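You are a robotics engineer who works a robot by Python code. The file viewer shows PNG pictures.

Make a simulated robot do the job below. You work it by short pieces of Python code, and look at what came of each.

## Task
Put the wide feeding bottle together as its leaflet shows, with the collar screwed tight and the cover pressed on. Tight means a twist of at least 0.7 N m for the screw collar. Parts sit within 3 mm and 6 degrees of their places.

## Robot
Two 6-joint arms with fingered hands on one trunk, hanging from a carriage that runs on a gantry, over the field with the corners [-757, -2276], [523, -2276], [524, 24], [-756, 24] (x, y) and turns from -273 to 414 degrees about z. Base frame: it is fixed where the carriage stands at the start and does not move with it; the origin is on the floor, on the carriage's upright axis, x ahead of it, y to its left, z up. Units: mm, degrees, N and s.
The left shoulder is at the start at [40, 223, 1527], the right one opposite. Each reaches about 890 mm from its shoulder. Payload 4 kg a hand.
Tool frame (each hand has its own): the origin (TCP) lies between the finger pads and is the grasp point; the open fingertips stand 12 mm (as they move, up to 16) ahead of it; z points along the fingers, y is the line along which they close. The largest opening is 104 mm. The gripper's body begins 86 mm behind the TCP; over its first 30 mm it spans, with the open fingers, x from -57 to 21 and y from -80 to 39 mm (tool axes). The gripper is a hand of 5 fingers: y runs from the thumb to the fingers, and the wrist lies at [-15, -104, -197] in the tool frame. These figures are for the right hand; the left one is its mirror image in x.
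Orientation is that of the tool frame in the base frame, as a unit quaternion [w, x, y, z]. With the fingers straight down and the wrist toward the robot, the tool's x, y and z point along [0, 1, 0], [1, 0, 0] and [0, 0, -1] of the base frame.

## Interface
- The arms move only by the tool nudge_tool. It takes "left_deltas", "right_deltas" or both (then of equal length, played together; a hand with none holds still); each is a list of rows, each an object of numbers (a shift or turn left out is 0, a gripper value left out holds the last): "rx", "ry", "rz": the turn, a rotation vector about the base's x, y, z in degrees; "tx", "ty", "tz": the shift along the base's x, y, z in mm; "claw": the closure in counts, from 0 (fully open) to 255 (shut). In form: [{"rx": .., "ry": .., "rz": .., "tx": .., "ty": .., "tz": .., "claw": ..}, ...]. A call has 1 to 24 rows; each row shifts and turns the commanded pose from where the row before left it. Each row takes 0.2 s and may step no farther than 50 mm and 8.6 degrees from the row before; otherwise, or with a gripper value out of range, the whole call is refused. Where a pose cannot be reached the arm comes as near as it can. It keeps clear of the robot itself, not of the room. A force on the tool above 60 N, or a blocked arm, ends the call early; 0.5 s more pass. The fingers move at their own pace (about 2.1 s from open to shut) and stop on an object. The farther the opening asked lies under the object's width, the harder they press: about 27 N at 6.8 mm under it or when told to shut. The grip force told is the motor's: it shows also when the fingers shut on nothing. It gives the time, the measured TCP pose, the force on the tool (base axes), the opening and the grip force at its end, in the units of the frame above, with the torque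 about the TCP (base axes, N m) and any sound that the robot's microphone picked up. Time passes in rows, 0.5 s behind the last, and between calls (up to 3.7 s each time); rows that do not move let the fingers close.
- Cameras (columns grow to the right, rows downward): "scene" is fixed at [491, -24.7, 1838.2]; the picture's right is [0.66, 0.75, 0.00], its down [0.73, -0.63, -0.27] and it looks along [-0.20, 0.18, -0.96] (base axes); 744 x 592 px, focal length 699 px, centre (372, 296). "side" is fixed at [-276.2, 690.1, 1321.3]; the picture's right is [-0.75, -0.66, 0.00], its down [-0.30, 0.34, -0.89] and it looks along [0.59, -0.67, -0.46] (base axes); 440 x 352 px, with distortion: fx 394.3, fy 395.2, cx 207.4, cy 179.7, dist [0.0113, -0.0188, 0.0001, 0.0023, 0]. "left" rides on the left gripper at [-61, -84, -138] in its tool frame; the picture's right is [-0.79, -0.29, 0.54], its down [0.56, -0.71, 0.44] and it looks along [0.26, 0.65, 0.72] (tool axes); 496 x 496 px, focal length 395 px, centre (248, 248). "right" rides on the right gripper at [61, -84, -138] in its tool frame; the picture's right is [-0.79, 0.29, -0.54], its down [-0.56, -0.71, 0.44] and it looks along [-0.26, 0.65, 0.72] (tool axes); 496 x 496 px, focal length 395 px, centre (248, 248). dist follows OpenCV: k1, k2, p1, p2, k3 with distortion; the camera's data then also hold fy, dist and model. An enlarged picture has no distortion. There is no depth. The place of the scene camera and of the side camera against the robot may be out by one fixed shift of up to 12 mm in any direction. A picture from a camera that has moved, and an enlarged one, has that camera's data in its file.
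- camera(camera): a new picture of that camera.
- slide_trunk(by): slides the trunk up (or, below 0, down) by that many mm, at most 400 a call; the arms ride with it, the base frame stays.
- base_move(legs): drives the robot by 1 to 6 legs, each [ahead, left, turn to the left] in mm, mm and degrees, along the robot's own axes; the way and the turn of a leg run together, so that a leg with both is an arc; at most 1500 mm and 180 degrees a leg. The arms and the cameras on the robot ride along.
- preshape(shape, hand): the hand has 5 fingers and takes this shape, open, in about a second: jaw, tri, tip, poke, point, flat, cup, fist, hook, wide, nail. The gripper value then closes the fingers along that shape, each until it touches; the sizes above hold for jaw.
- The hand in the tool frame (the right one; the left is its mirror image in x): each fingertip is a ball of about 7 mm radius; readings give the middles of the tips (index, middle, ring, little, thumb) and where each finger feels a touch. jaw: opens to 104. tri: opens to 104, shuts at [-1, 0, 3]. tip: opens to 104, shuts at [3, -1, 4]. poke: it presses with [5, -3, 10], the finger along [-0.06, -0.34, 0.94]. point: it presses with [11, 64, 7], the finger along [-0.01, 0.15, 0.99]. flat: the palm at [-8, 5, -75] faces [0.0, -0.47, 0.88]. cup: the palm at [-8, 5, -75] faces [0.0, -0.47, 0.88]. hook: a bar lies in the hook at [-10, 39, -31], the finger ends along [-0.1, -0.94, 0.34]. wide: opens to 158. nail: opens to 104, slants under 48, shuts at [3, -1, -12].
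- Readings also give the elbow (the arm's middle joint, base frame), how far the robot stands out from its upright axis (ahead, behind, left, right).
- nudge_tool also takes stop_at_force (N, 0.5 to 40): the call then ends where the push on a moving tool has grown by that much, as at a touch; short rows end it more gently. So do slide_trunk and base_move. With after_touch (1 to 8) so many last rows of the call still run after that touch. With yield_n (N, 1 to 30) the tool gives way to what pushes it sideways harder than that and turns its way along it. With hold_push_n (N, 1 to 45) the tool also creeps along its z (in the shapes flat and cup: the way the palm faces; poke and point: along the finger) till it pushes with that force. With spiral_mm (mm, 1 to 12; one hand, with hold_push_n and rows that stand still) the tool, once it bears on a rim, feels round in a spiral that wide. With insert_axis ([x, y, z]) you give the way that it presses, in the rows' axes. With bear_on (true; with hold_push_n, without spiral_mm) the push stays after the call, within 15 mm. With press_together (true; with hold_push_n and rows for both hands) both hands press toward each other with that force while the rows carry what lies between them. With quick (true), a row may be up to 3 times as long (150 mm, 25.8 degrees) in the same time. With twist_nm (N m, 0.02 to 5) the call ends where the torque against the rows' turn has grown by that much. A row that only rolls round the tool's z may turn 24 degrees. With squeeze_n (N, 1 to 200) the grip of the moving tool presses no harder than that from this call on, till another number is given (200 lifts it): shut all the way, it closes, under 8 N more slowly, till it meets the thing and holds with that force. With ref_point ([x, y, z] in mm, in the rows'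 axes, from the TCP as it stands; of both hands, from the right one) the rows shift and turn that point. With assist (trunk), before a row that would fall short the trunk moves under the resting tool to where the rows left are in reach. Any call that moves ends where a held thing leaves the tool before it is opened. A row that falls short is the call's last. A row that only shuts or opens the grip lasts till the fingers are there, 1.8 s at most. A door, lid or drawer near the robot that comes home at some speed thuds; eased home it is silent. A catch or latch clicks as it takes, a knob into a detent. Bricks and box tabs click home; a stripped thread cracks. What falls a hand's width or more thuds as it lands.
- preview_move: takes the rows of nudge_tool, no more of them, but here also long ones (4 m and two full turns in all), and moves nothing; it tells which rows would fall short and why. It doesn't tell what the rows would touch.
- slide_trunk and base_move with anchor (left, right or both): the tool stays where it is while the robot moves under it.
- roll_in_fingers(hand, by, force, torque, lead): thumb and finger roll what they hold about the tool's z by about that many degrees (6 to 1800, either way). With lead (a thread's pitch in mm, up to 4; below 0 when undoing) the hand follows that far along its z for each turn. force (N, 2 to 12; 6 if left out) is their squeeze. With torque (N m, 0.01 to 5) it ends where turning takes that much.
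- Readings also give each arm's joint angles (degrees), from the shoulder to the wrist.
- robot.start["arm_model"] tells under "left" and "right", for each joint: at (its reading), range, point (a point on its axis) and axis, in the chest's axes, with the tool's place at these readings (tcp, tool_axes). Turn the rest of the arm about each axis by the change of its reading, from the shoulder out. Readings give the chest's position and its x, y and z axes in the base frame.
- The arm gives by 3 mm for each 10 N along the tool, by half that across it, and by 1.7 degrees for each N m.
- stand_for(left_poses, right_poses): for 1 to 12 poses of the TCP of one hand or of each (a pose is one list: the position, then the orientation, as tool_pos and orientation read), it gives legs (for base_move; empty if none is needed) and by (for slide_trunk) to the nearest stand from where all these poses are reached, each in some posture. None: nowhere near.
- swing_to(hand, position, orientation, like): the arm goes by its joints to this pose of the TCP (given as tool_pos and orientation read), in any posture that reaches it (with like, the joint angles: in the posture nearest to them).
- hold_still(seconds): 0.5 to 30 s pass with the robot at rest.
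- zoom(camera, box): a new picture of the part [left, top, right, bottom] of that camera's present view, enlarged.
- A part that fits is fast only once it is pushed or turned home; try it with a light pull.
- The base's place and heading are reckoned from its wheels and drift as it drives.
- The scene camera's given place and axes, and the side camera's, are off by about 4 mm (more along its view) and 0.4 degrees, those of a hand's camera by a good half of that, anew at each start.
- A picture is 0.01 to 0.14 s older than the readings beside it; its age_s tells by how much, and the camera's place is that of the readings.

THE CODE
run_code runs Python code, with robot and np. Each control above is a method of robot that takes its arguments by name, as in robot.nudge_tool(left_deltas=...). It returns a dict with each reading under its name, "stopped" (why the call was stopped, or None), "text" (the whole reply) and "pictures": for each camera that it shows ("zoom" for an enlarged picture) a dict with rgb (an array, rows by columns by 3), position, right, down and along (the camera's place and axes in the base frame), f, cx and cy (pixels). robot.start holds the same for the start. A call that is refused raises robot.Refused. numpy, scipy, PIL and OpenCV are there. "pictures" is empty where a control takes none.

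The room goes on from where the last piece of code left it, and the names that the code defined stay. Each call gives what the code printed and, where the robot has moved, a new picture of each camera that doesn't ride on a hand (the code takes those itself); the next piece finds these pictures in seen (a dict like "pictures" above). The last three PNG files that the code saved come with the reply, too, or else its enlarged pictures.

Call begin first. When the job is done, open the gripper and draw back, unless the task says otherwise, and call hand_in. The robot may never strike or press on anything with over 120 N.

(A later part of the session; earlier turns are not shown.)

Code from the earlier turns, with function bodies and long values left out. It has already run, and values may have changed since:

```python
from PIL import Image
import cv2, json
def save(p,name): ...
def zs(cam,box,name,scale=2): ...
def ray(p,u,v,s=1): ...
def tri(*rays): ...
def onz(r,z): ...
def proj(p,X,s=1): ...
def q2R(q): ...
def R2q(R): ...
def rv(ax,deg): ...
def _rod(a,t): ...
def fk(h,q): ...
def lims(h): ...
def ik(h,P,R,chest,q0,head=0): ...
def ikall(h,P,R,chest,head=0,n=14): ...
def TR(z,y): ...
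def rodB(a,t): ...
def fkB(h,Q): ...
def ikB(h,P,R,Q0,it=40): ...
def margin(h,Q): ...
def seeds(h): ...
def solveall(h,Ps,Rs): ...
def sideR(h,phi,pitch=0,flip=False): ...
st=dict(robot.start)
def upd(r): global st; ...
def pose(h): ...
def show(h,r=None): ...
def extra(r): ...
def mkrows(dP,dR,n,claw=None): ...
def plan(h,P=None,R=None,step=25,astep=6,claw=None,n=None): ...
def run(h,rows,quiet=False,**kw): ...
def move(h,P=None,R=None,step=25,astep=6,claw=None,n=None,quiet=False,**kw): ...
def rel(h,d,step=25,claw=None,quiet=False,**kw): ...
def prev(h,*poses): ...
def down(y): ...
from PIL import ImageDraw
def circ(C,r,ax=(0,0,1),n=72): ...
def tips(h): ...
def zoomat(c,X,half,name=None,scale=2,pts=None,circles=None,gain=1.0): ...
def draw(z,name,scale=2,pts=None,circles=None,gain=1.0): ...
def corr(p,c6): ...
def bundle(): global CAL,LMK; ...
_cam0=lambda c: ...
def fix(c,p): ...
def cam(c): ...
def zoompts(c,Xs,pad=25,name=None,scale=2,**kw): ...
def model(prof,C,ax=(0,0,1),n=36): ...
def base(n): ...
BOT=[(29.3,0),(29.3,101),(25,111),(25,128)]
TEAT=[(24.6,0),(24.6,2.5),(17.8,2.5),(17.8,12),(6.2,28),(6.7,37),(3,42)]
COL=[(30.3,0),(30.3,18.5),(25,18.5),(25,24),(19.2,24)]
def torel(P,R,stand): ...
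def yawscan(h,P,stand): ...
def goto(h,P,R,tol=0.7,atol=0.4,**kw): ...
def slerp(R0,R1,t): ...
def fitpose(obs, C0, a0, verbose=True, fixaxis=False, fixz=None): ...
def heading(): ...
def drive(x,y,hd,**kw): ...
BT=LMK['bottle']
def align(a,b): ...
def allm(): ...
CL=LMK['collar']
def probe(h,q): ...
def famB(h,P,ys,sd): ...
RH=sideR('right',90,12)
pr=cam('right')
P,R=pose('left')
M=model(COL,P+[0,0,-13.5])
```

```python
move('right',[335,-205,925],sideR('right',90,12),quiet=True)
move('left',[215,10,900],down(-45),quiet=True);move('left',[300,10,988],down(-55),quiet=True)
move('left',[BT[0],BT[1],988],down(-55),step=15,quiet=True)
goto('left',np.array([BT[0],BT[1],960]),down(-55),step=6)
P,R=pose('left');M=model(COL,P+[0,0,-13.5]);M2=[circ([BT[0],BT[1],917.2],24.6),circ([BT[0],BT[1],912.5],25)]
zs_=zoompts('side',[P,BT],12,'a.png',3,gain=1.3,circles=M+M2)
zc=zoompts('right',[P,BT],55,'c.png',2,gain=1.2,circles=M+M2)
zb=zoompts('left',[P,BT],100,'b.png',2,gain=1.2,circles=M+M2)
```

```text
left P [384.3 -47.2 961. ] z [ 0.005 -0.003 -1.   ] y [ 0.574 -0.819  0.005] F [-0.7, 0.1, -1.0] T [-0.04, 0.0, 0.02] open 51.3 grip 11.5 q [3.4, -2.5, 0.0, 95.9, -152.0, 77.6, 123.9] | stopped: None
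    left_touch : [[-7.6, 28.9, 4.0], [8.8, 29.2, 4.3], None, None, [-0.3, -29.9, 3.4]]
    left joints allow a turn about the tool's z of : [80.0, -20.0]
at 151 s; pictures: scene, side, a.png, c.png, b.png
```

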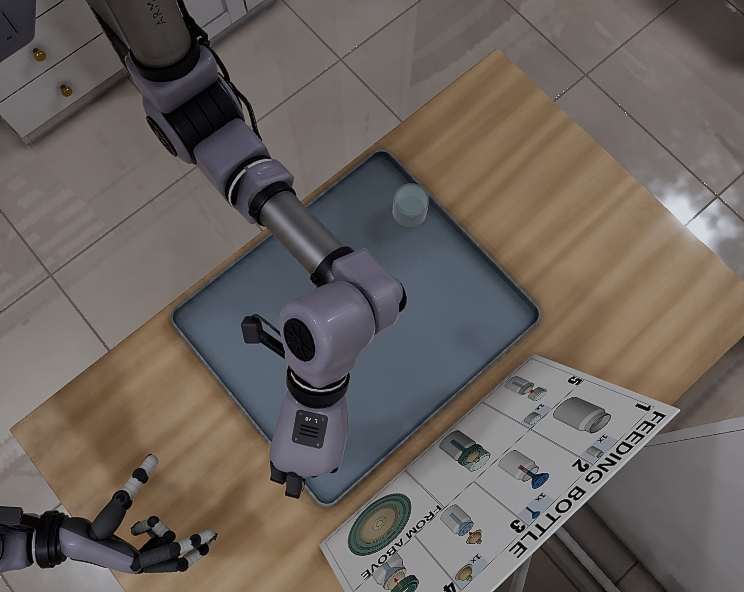

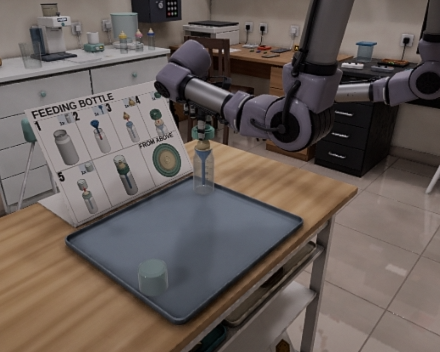

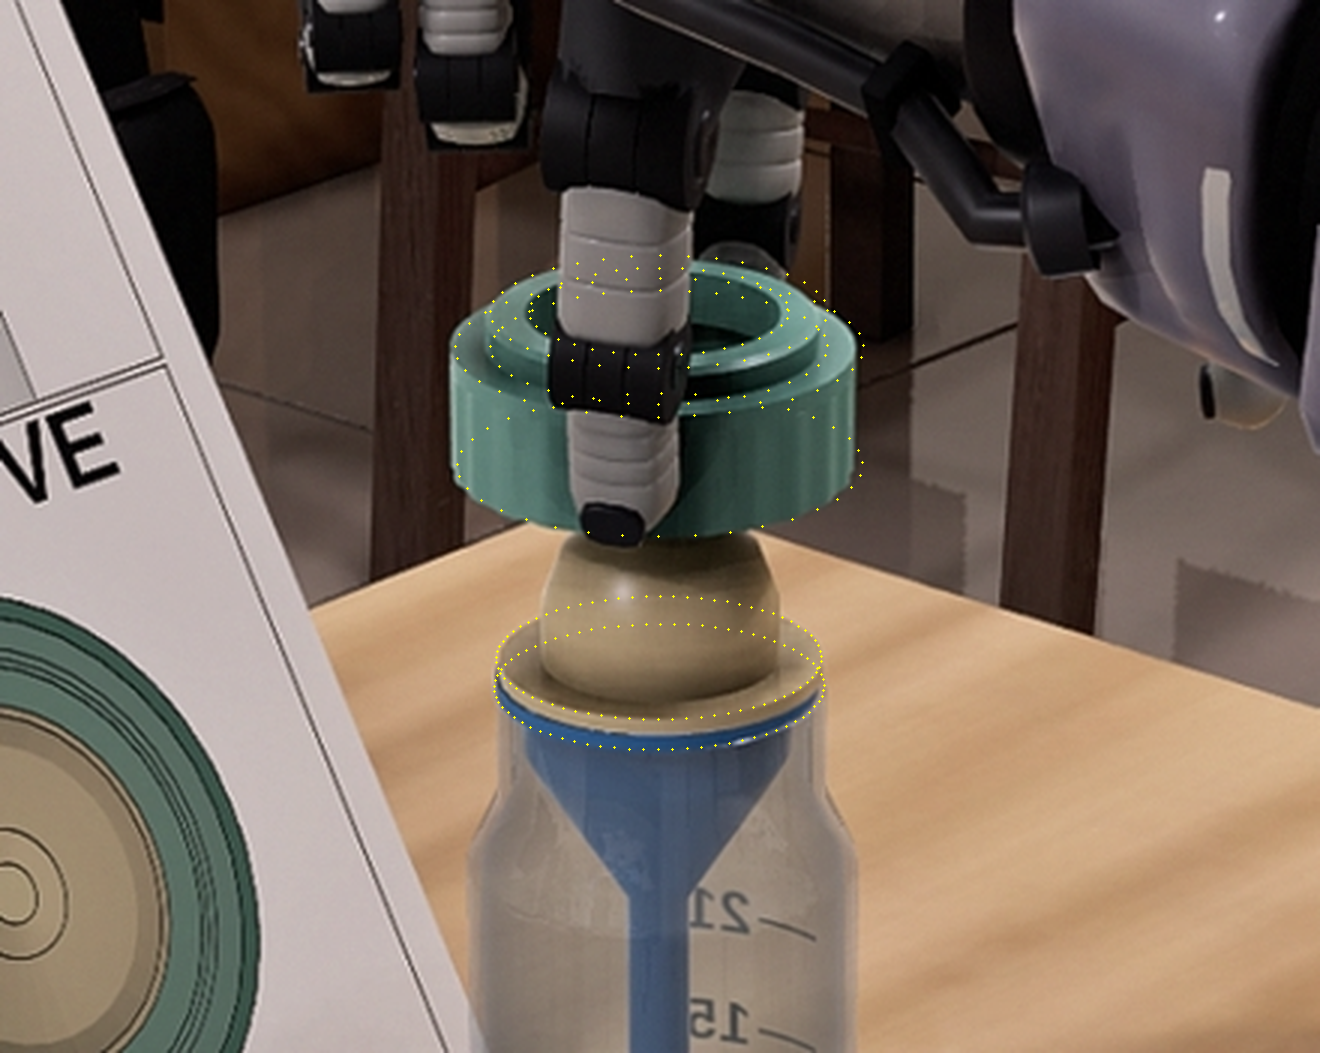

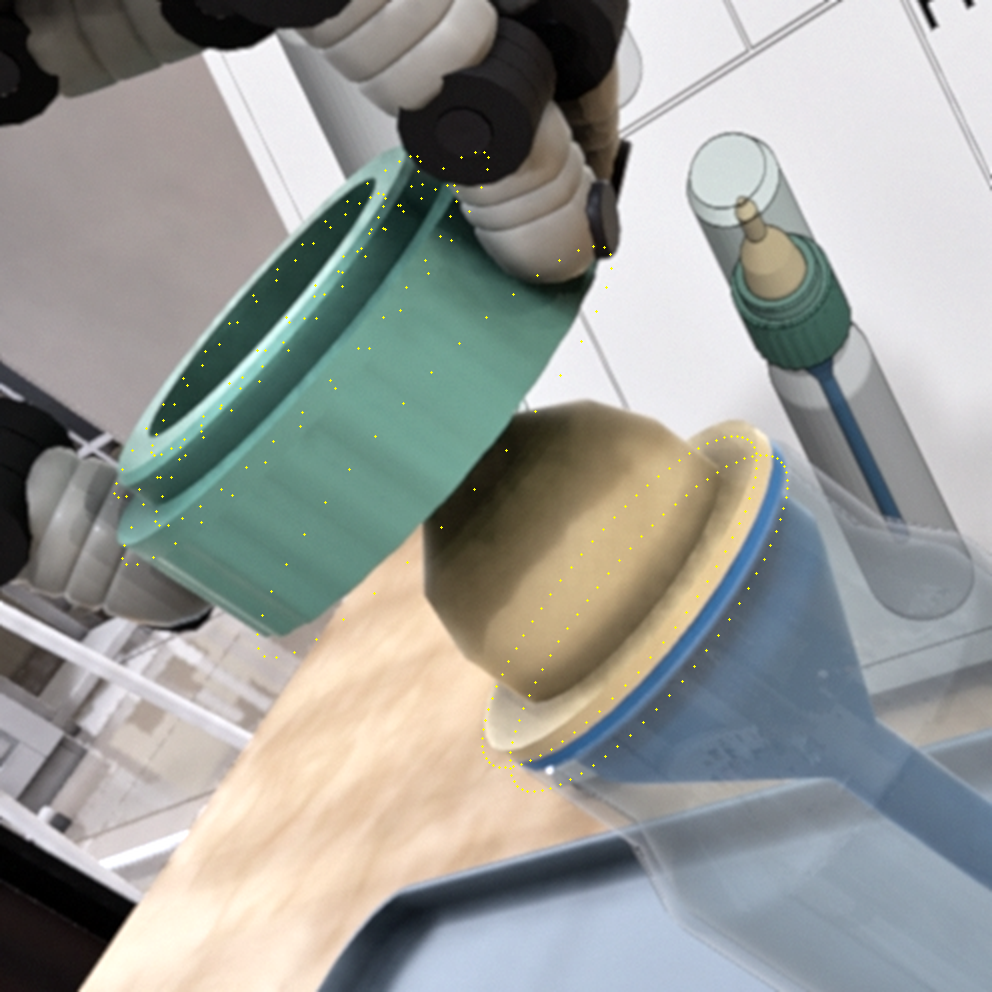

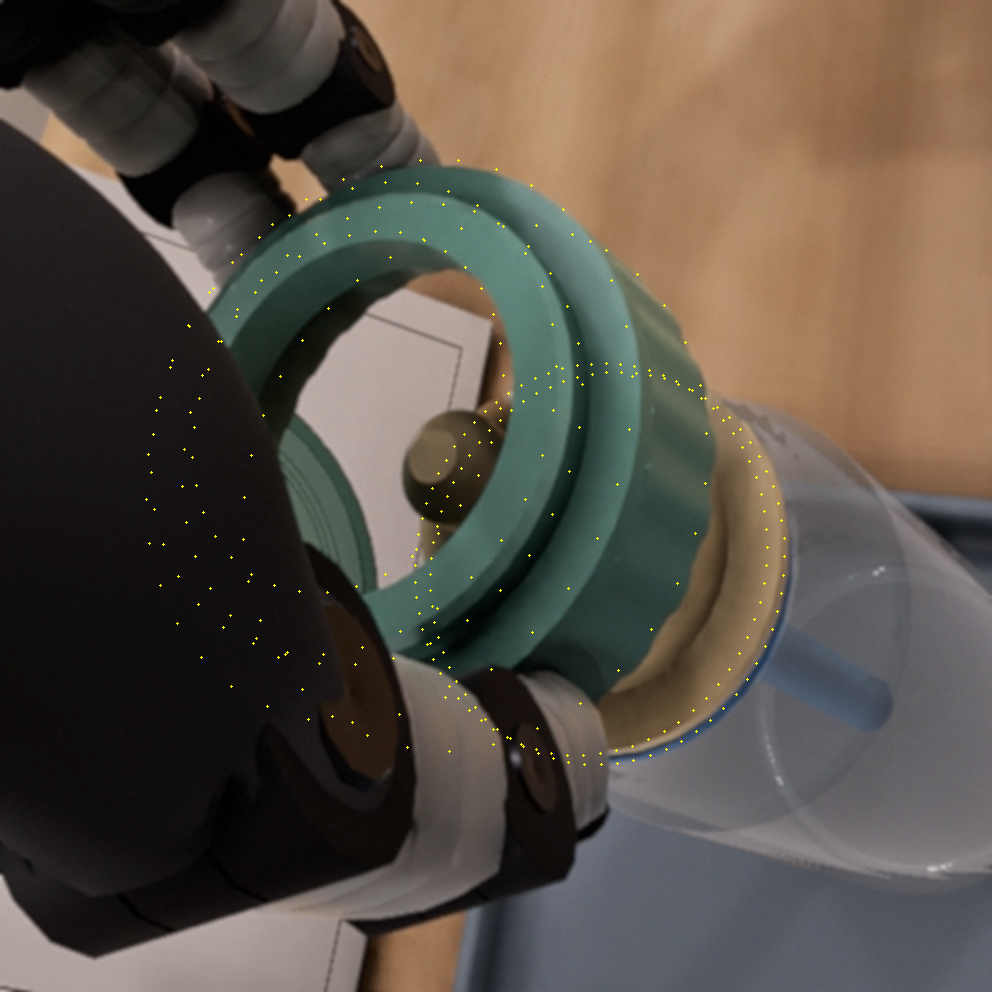

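```python
def rect(c,X,w=48,up=45,dn=45,ppm=9,gain=1.3,marks=(24.6,30.3),z=None):
    # view of the plane through X that faces the camera, upright, in mm
    X=np.array(X,float)
    if z is None:
        p=cam(c);d=X-p['position'];d[2]=0;d/=np.linalg.norm(d);e=np.array([d[1],-d[0],0])
        z=zoompts(c,[X+a*w*e+[0,0,b] for a in(-1,1) for b in(-dn,up)],3)
    d=X-z['position'];d[2]=0;d/=np.linalg.norm(d);e=np.array([d[1],-d[0],0])
    us=np.arange(-w*ppm,w*ppm)/ppm;vs=np.arange(up*ppm,-dn*ppm,-1)/ppm
    U,Vv=np.meshgrid(us,vs);Q=X+U[...,None]*e+Vv[...,None]*np.array([0,0,1.])
    uv=proj(z,Q.reshape(-1,3)).reshape(*U.shape,2).astype(np.float32)-0.5
    im=cv2.remap(np.asarray(z['rgb']).astype(np.uint8),uv[...,0],uv[...,1],cv2.INTER_CUBIC)
    im=Image.fromarray(np.clip(im*gain,0,255).astype(np.uint8));dr=ImageDraw.Draw(im)
    for m in list(marks)+[-m for m in marks]+[0]:
        for y in range(0,im.height,12): dr.line([(w+m)*ppm,y,(w+m)*ppm,y+2],fill='yellow')
    for k in range(int(np.ceil((X[2]-dn)/10))*10,int(X[2]+up),10):
        y=(up-(k-X[2]))*ppm;dr.line([0,y,12,y],fill='red');dr.text((14,y-5),str(k),fill='red')
    dr.text((60,2),f'{c} right={np.round(e[:2],2).tolist()} {ppm}px/mm centre col {w*ppm}',fill='white')
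    return im
def both(X,name='a.png',cams=('side','right'),**kw):
    ims=[rect(c,X,**kw) for c in cams];o=Image.new('RGB',(sum(i.width for i in ims),ims[0].height));x=0
    for i in ims:o.paste(i,(x,0));x+=i.width
    o.save(name)
rel('left',[-1,0,-25],step=4,stop_at_force=1.5)
both([BT[0],BT[1],920],w=40,ppm=10)
```

```text
left P [384.2 -44.8 936.2] z [ 0.005 -0.003 -1.   ] y [ 0.574 -0.819  0.005] F [-0.7, 0.1, -0.2] T [0.01, 0.02, 0.01] open 51.3 grip 11.9 q [2.9, -2.3, 0.0, 91.7, -151.2, 73.5, 121.6] | stopped: None
    left_touch : [[-7.7, 29.7, 4.3], [7.5, 29.2, 4.4], None, None, [0.0, -28.9, 3.2]]
    left joints allow a turn about the tool's z of : [90.0, -20.0]
at 153 s; pictures: scene, side, a.png
```

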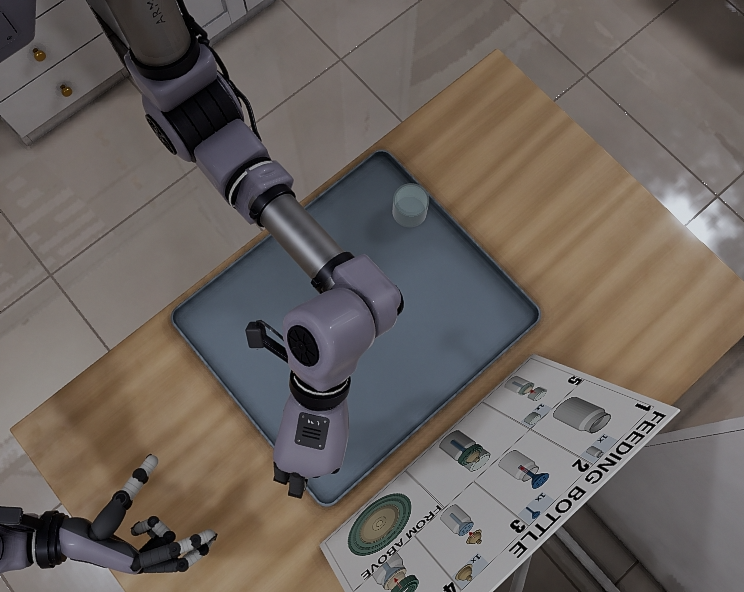

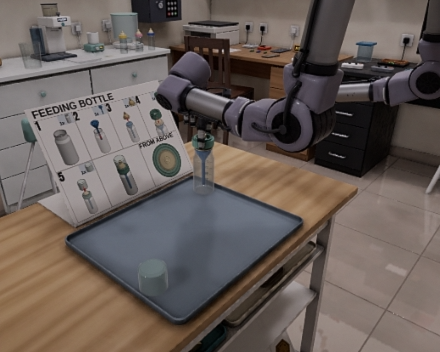

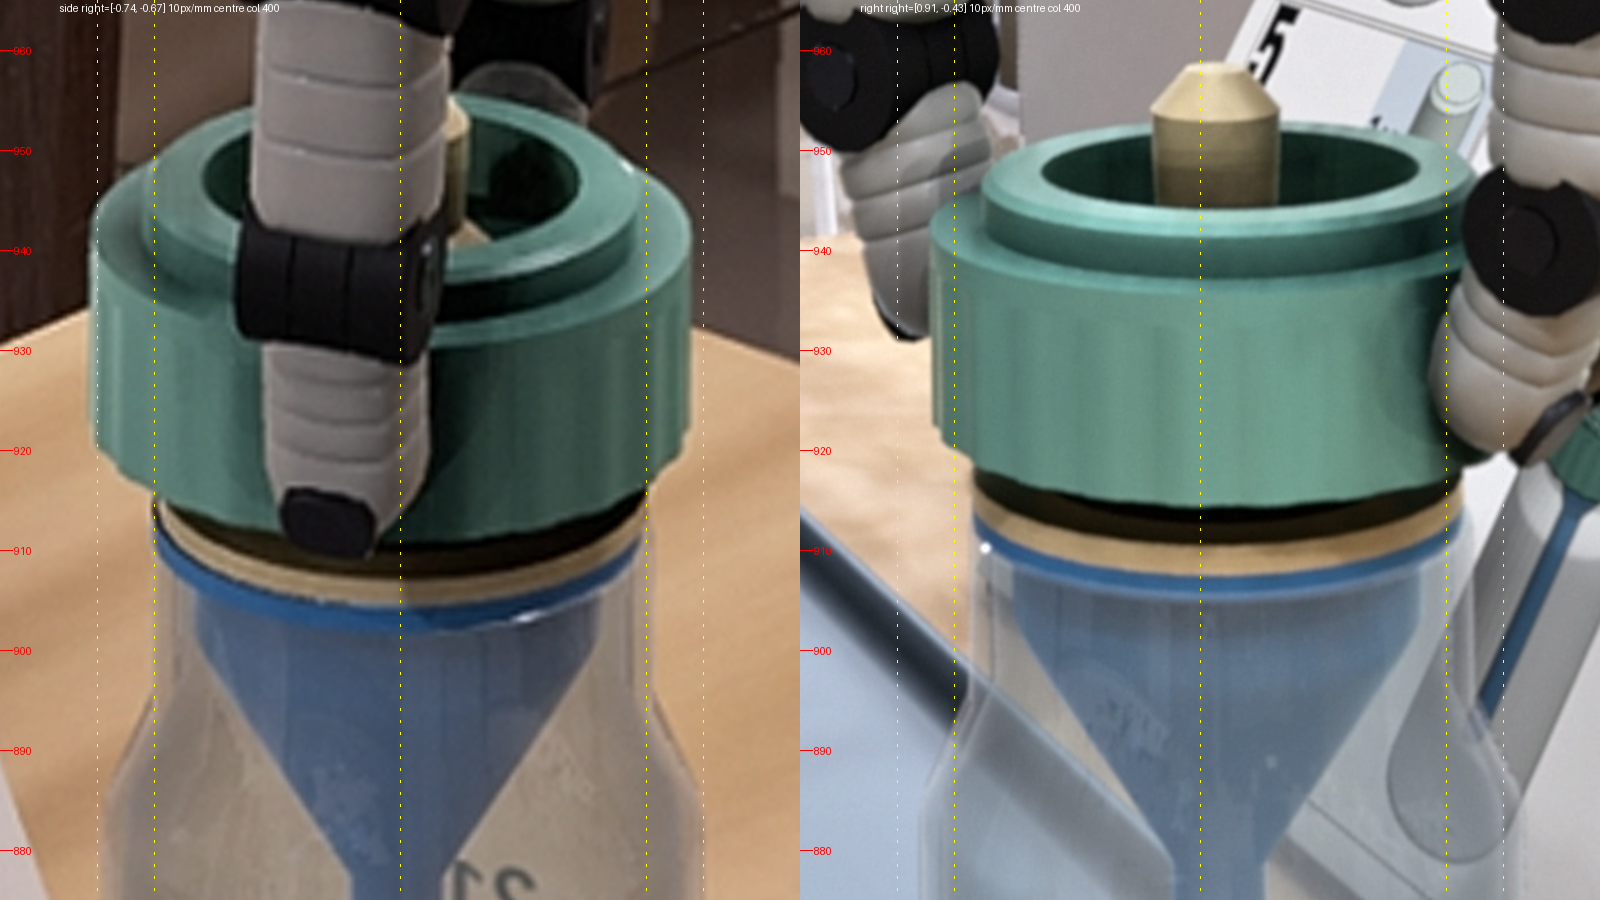

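```python
rel('left',[-1.4,-0.35,0],quiet=True)
r=rel('left',[0,0,-8],step=1.5,stop_at_force=1.5)
both([BT[0],BT[1],915],w=40,ppm=10)
```

```text
left P [384.1 -45.1 928.5] z [ 0.005 -0.003 -1.   ] y [ 0.574 -0.819  0.005] F [0.0, -0.5, -0.4] T [-0.03, 0.02, -0.01] open 51.3 grip 11.8 q [2.6, -2.3, 0.0, 90.6, -151.0, 72.3, 120.9] | stopped: None
    left_touch : [[-7.6, 29.3, 3.7], [8.6, 28.3, 4.7], None, None, [0.1, -28.8, 3.5]]
    left joints allow a turn about the tool's z of : [90.0, -20.0]
at 155 s; pictures: scene, side, a.png
```

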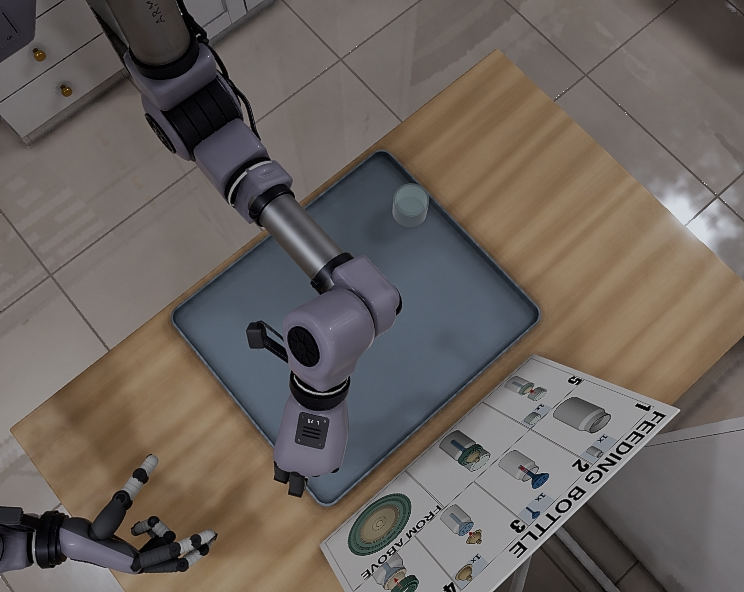

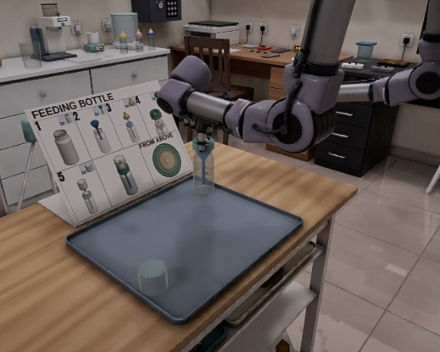

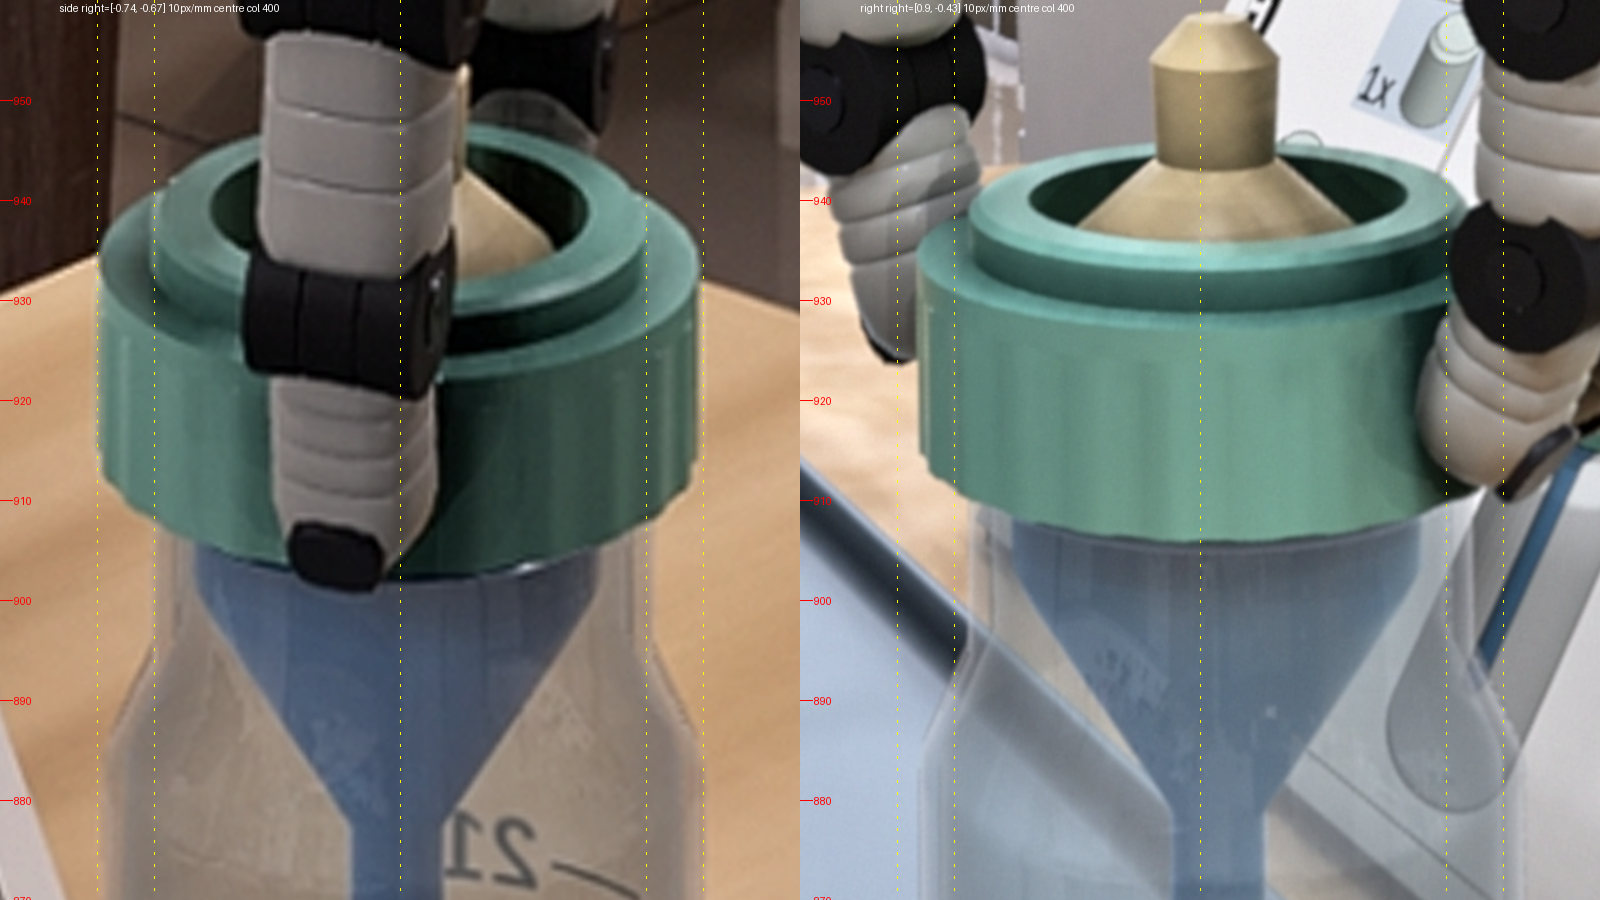

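```python
r=rel('left',[-0.2,-0.2,-18],step=1.0,stop_at_force=2.5)
both([BT[0],BT[1],915],w=40,ppm=10)
```

```text
left P [383.3 -46.7 919.4] z [ 0.005 -0.003 -1.   ] y [ 0.574 -0.819  0.005] F [0.2, 0.1, 0.5] T [0.05, 0.01, -0.04] open 51.4 grip 12.2 q [2.4, -2.3, 0.0, 89.2, -150.8, 70.9, 120.1] | stopped: stopped in row 13 (left hand): the force on the tool changed by as much as was asked; the commanded pose now lies on the row's line, as far along as the tool got
    left_touch : [[-7.1, 28.7, 4.0], [7.9, 28.8, 4.2], None, None, [0.4, -29.6, 3.2]]
    left joints allow a turn about the tool's z of : [90.0, -20.0]
    stopped in row 13 (left hand) : the force on the tool changed by as much as was asked; the commanded pose now lies on the row's line, as far along as the tool got
at 158 s; pictures: scene, side, a.png
```

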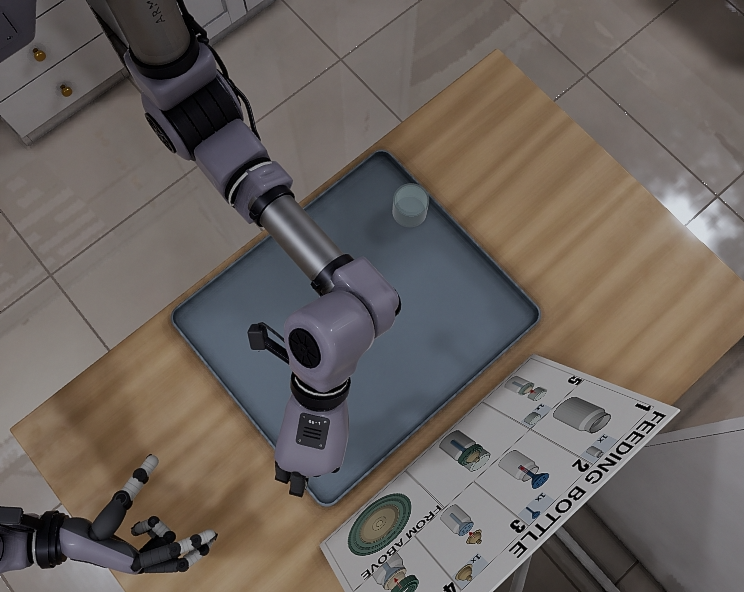

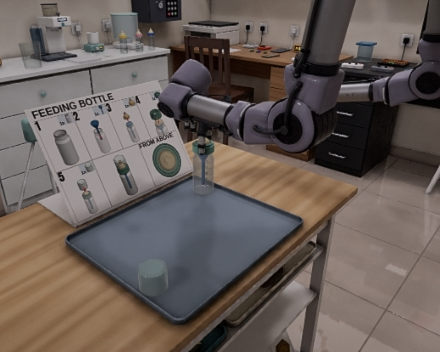

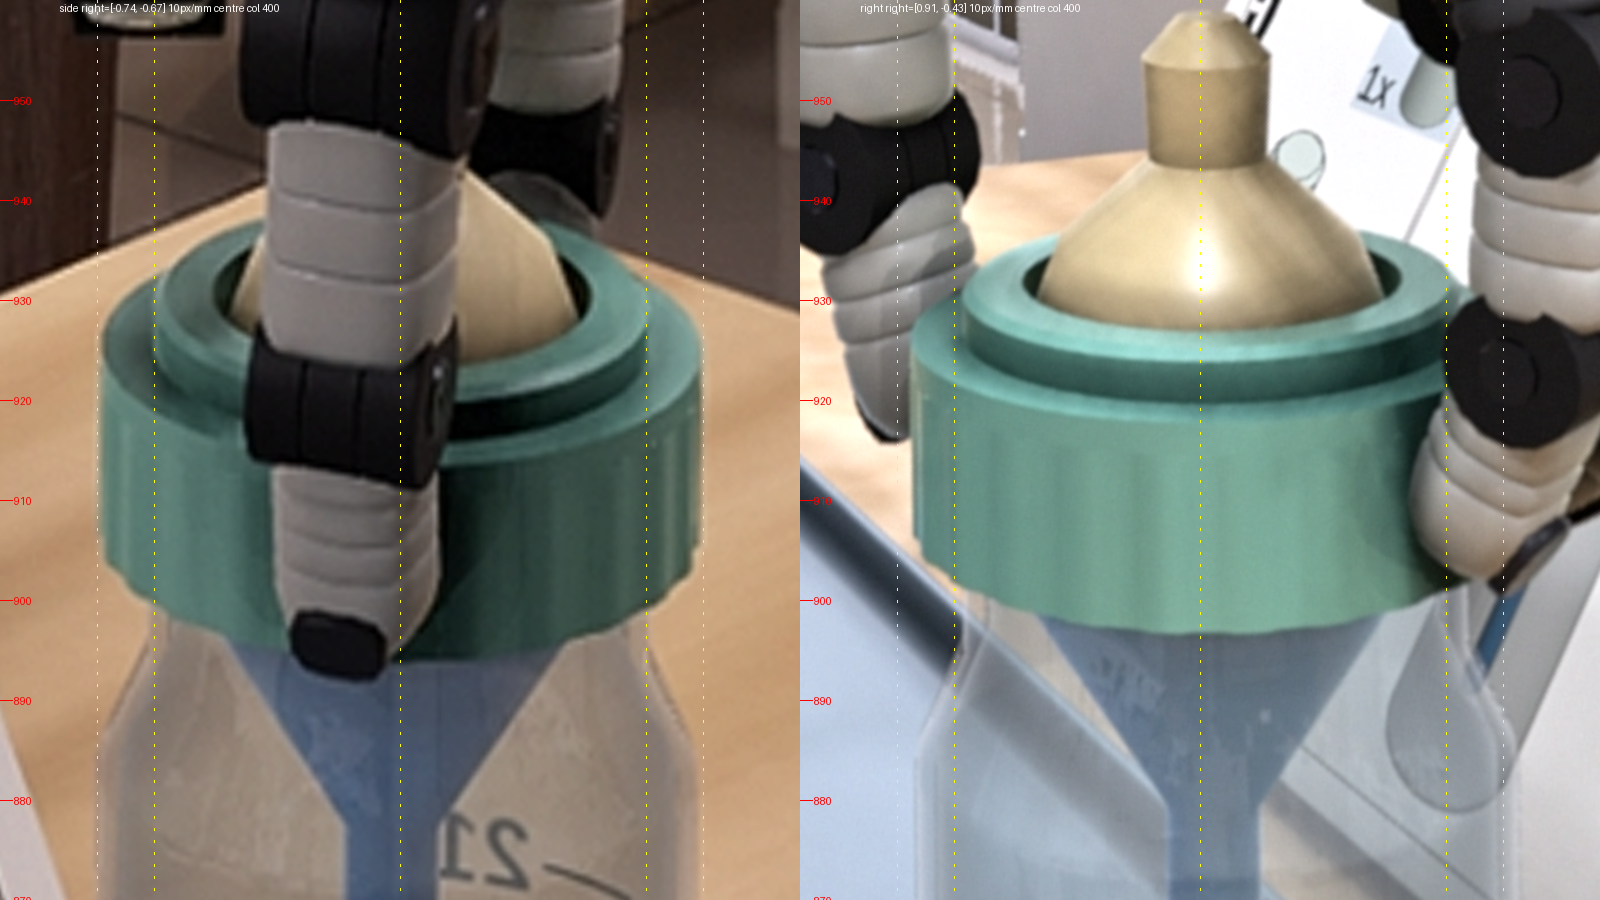

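```python
RH=sideR('right',90,12);PH=np.array([BT[0]+0.7,BT[1]-2.5,855.])
move('right',PH-RH[:,2]*120,RH,step=15,quiet=True)
move('right',PH-RH[:,2]*45,RH,step=12,quiet=True)
r=move('right',PH,RH,step=5,stop_at_force=2.5);show('left')
MB=[circ(base('bottle')+[0,0,h],29.3) for h in (0,60,80)]
zs_=zoompts('side',[PH,BT,base('bottle')],15,'a.png',2,gain=1.4,circles=MB,pts=tips('right'))
zc=zoompts('right',[PH,BT],90,'c.png',2,gain=1.2,circles=MB,pts=tips('right'))
print(tips('right'))
```

```text
right P [382.3 -47.8 853.8] z [-0.     0.979 -0.205] y [ 1.    -0.    -0.004] F [-0.4, -0.3, -0.7] T [0.01, 0.01, -0.03] open 101.6 grip 0.1 q [8.7, -7.1, 0.0, 50.4, 97.1, -48.5, -39.6] | stopped: None
    left_touch : [[-7.9, 29.5, 4.7], [7.4, 29.4, 3.6], None, None, [0.3, -28.4, 3.2]]
    right joints allow a turn about the tool's z of : [10.0, -10.0]
left P [383.1 -46.7 919.2] z [ 0.005 -0.003 -1.   ] y [ 0.574 -0.819  0.005] F [1.0, 0.3, -0.2] T [0.03, 0.03, -0.02] open 51.4 grip 12.2 q [2.4, -2.3, 0.0, 89.2, -150.8, 70.9, 120.1] | stopped: None
[[ 441.5  -42.1  863.1]
 [ 441.7  -46.2  843.9]
 [ 374.8 -106.9  838.9]
 [ 372.2 -117.1  825.6]
 [ 323.5  -45.1  853.1]]
at 164 s; pictures: scene, side, a.png, c.png
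```

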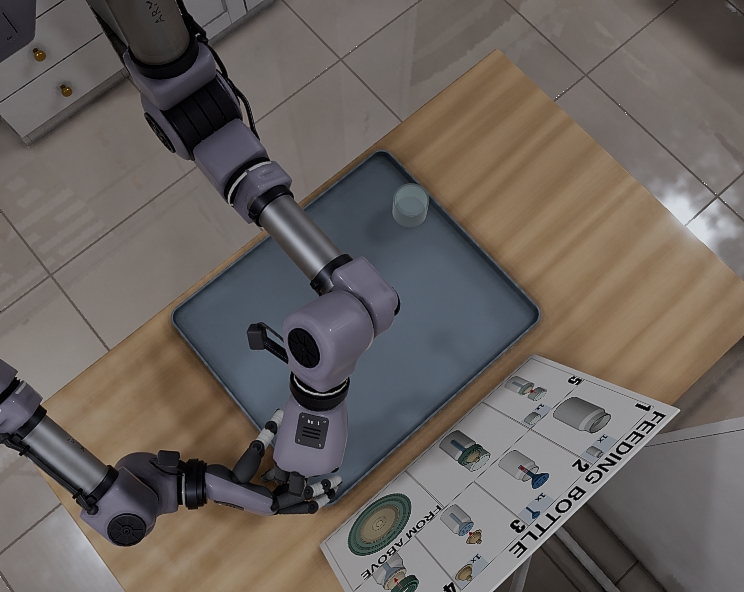

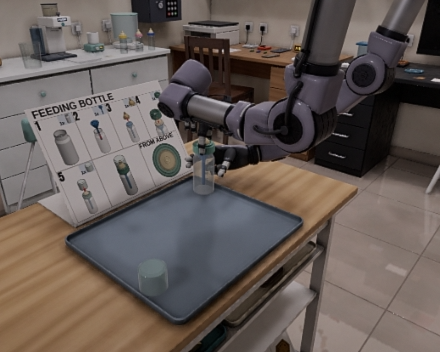

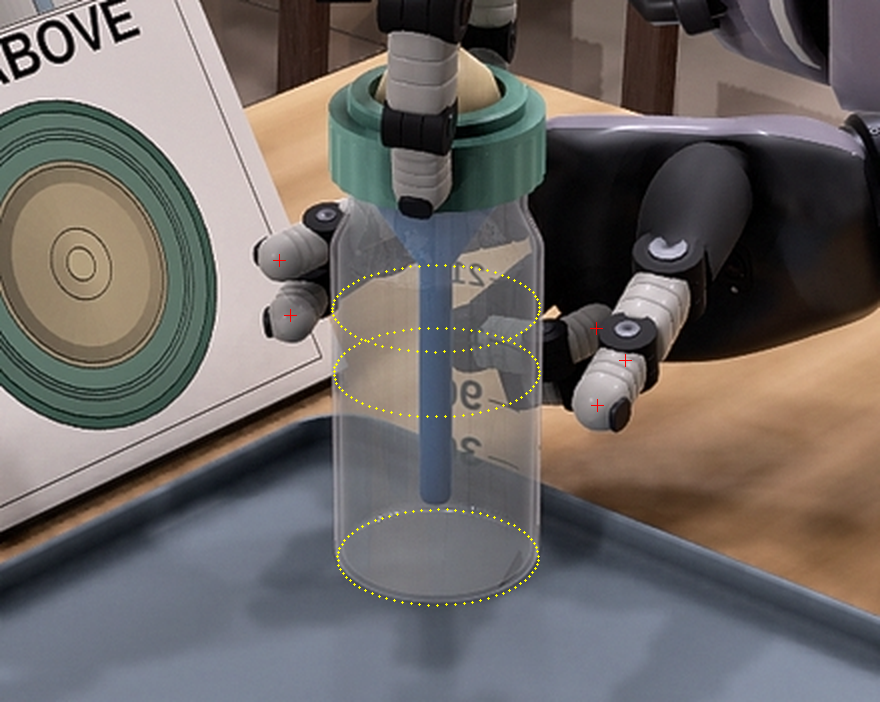

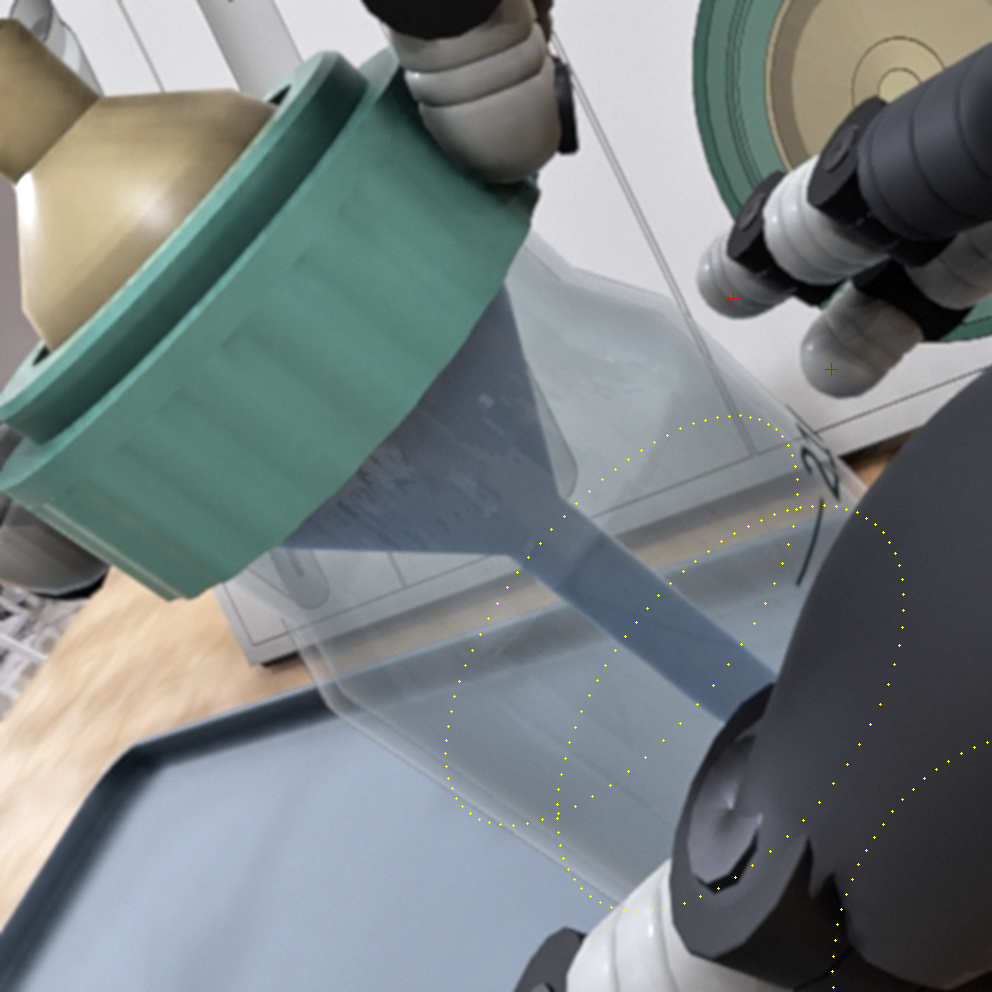

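```python
run('right',[{'claw':85,'tx':0.8},{}],quiet=True)
r=run('right',[{'claw':255},{},{},{}],squeeze_n=5);print(st['right_fingertips']);show('left')
both([BT[0],BT[1],895],w=40,up=50,dn=45,ppm=9)
```

```text
right P [384.3 -48.  853.7] z [-0.     0.979 -0.205] y [ 1.    -0.    -0.004] F [-0.4, 0.7, -0.3] T [0.03, 0.01, -0.01] open 55.6 grip 5.0 q [8.8, -7.2, 0.0, 50.2, 97.1, -48.5, -39.7] | stopped: None
    left_mean force : [0.03, 0.25, -0.11]
    left_touch : [[-7.7, 29.2, 3.7], [8.6, 28.9, 3.2], None, None, [0.3, -29.7, 2.8]]
    right_mean force : [-0.07, -0.31, 0.15]
    right_touch : [[8.2, 28.2, 3.2], [-10.5, 28.5, 4.5], None, None, [0.0, -31.3, 2.3]]
    right joints allow a turn about the tool's z of : [10.0, 0.0]
[[9.6, 33.8, 3.7], [-10.6, 34.3, 4.0], [-25.7, -6.6, -63.1], [-42.1, -8.6, -68.0], [0.0, -37.3, 3.2]]
left P [383.1 -46.9 919.2] z [ 0.005 -0.003 -1.   ] y [ 0.574 -0.819  0.005] F [0.2, -0.1, 0.5] T [0.03, 0.0, 0.0] open 51.4 grip 12.0 q [2.4, -2.3, 0.0, 89.2, -150.8, 70.9, 120.1] | stopped: None
at 167 s; pictures: scene, side, a.png
```

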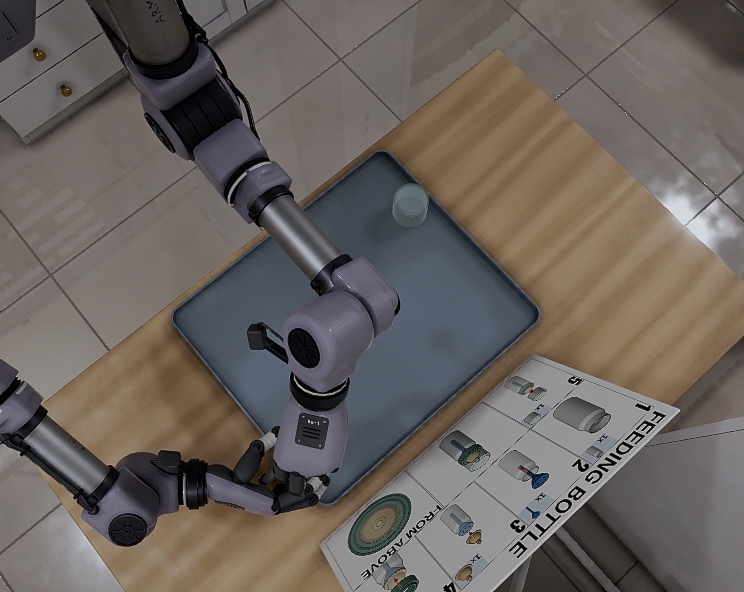

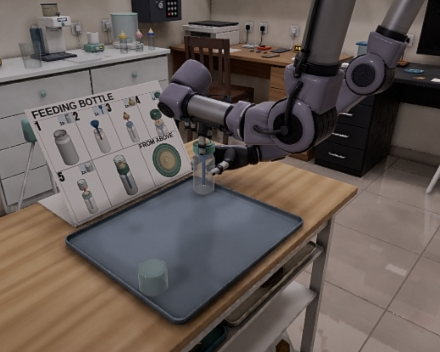

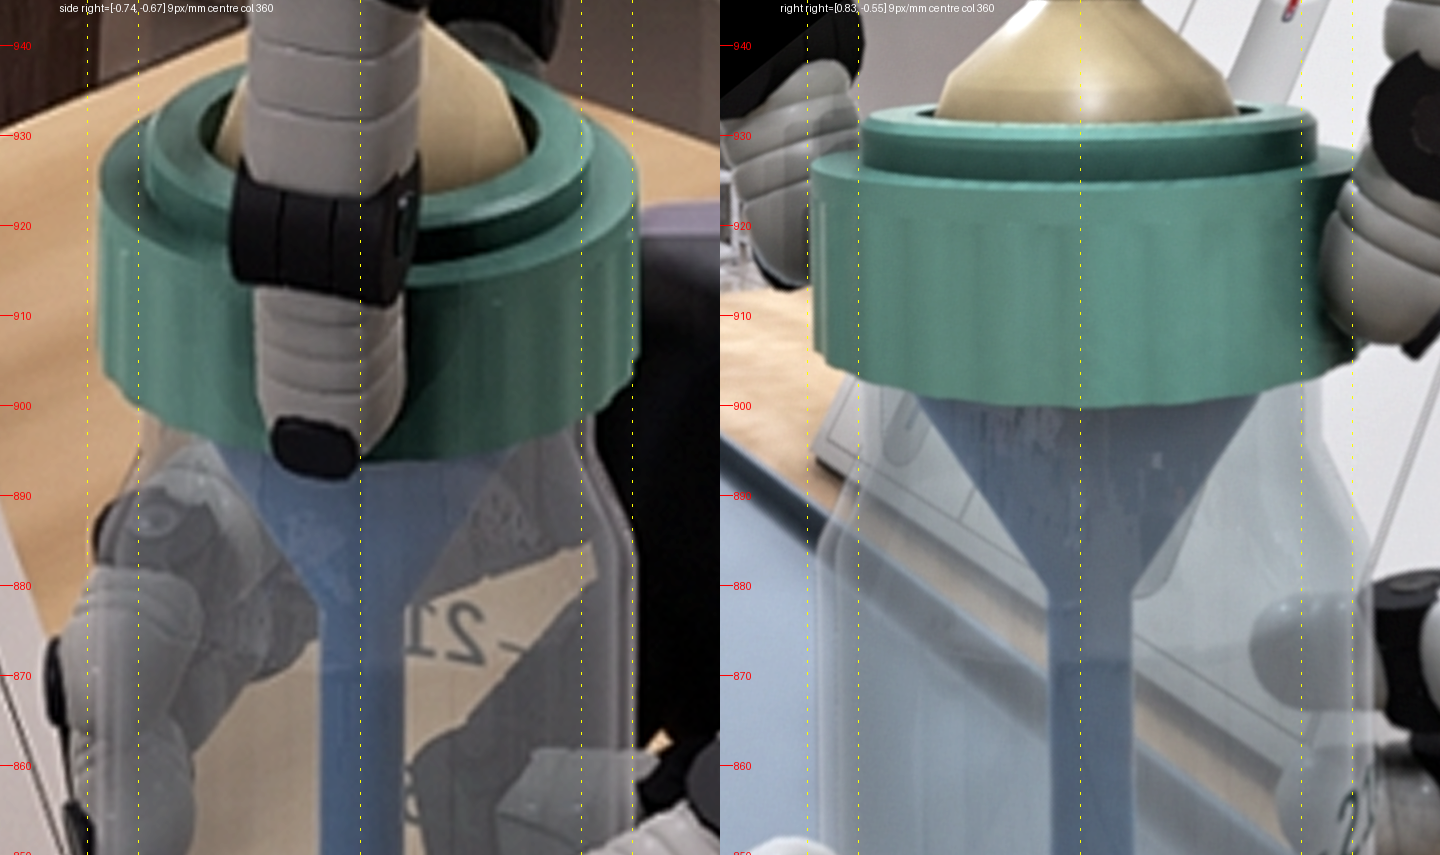

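```python
r=run('right',[{'claw':255},{},{}],squeeze_n=200);print(st['right_fingertips']);show('left')
r=run('left',[{'claw':255},{},{}],squeeze_n=20);show('right')
r=run('left',[{'rz':-3.0}]*24,hold_push_n=5,twist_nm=0.5);show('right')
both([BT[0],BT[1],895],w=40,up=50,dn=45,ppm=9)
```

```text
right P [384.2 -47.8 853.7] z [ 0.001  0.979 -0.205] y [ 1.    -0.003 -0.006] F [-0.2, 0.6, 0.4] T [-0.03, -0.01, -0.04] open 48.1 grip 27.1 q [8.8, -7.3, 0.0, 50.3, 97.1, -48.4, -39.7] | stopped: None
    left_mean force : [0.3, -0.39, -0.34]
    left_touch : [[-8.2, 29.2, 4.0], [8.8, 29.1, 3.6], None, None, [-0.1, -28.4, 3.0]]
    right_mean force : [-0.68, 0.51, 0.29]
    right_touch : [[8.1, 29.5, 3.3], [-9.9, 30.5, 4.1], None, None, [0.3, -30.4, 1.6]]
    right joints allow a turn about the tool's z of : [10.0, 0.0]
[[8.1, 33.0, 4.3], [-10.6, 34.3, 4.0], [-26.8, -4.2, -65.4], [-43.1, -7.8, -70.0], [0.1, -33.7, 2.9]]
left P [383.1 -47.  919.1] z [ 0.006 -0.005 -1.   ] y [ 0.576 -0.817  0.007] F [-0.2, -0.5, -1.0] T [0.01, -0.01, 0.05] open 51.4 grip 12.2 q [2.4, -2.3, 0.0, 89.2, -150.8, 70.8, 120.1] | stopped: None
left P [383.2 -46.9 919.4] z [ 0.005 -0.003 -1.   ] y [ 0.576 -0.817  0.005] F [0.9, 0.2, 0.0] T [0.0, -0.01, 0.05] open 49.1 grip 19.8 q [2.4, -2.3, 0.0, 89.3, -150.8, 70.9, 120.1] | stopped: None
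    left_mean force : [0.46, -0.5, -0.08]
    left_touch : [[-8.6, 28.0, 4.4], [7.6, 29.0, 4.4], None, None, [0.2, -28.7, 3.2]]
    right_mean force : [-1.08, 0.53, 0.11]
    right_touch : [[8.4, 29.5, 3.0], [-9.8, 29.8, 4.1], None, None, [0.5, -29.8, 1.6]]
    left joints allow a turn about the tool's z of : [90.0, -20.0]
right P [384.3 -47.9 853.6] z [ 0.001  0.979 -0.205] y [ 1.    -0.003 -0.006] F [-1.3, 0.4, 0.5] T [-0.01, -0.02, -0.06] open 47.5 grip 27.0 q [8.8, -7.2, 0.0, 50.2, 97.1, -48.4, -39.7] | stopped: None
left P [382.2 -47.2 919.8] z [ 0.001 -0.009 -1.   ] y [-0.598 -0.801  0.006] F [1.4, -1.5, 5.7] T [-0.03, 0.0, 0.04] open 49.0 grip 20.1 q [24.8, -3.7, 0.0, 58.6, -152.3, 104.4, 57.2] | stopped: None
    left_touch : [[-8.0, 28.3, 3.8], [8.4, 28.5, 4.7], None, None, [0.4, -29.3, 2.9]]
    right_touch : [[8.1, 28.9, 2.9], [-9.3, 29.6, 4.9], None, None, [0.7, -30.6, 1.8]]
    left joints allow a turn about the tool's z of : [20.0, -90.0]
right P [384.3 -48.2 853.5] z [ 0.001  0.979 -0.205] y [ 1.    -0.003 -0.006] F [-0.7, 1.2, -0.5] T [-0.01, 0.01, -0.06] open 47.2 grip 26.5 q [8.7, -7.2, 0.0, 50.3, 97.2, -48.4, -39.7] | stopped: None
at 174 s; pictures: scene, side, a.png
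```

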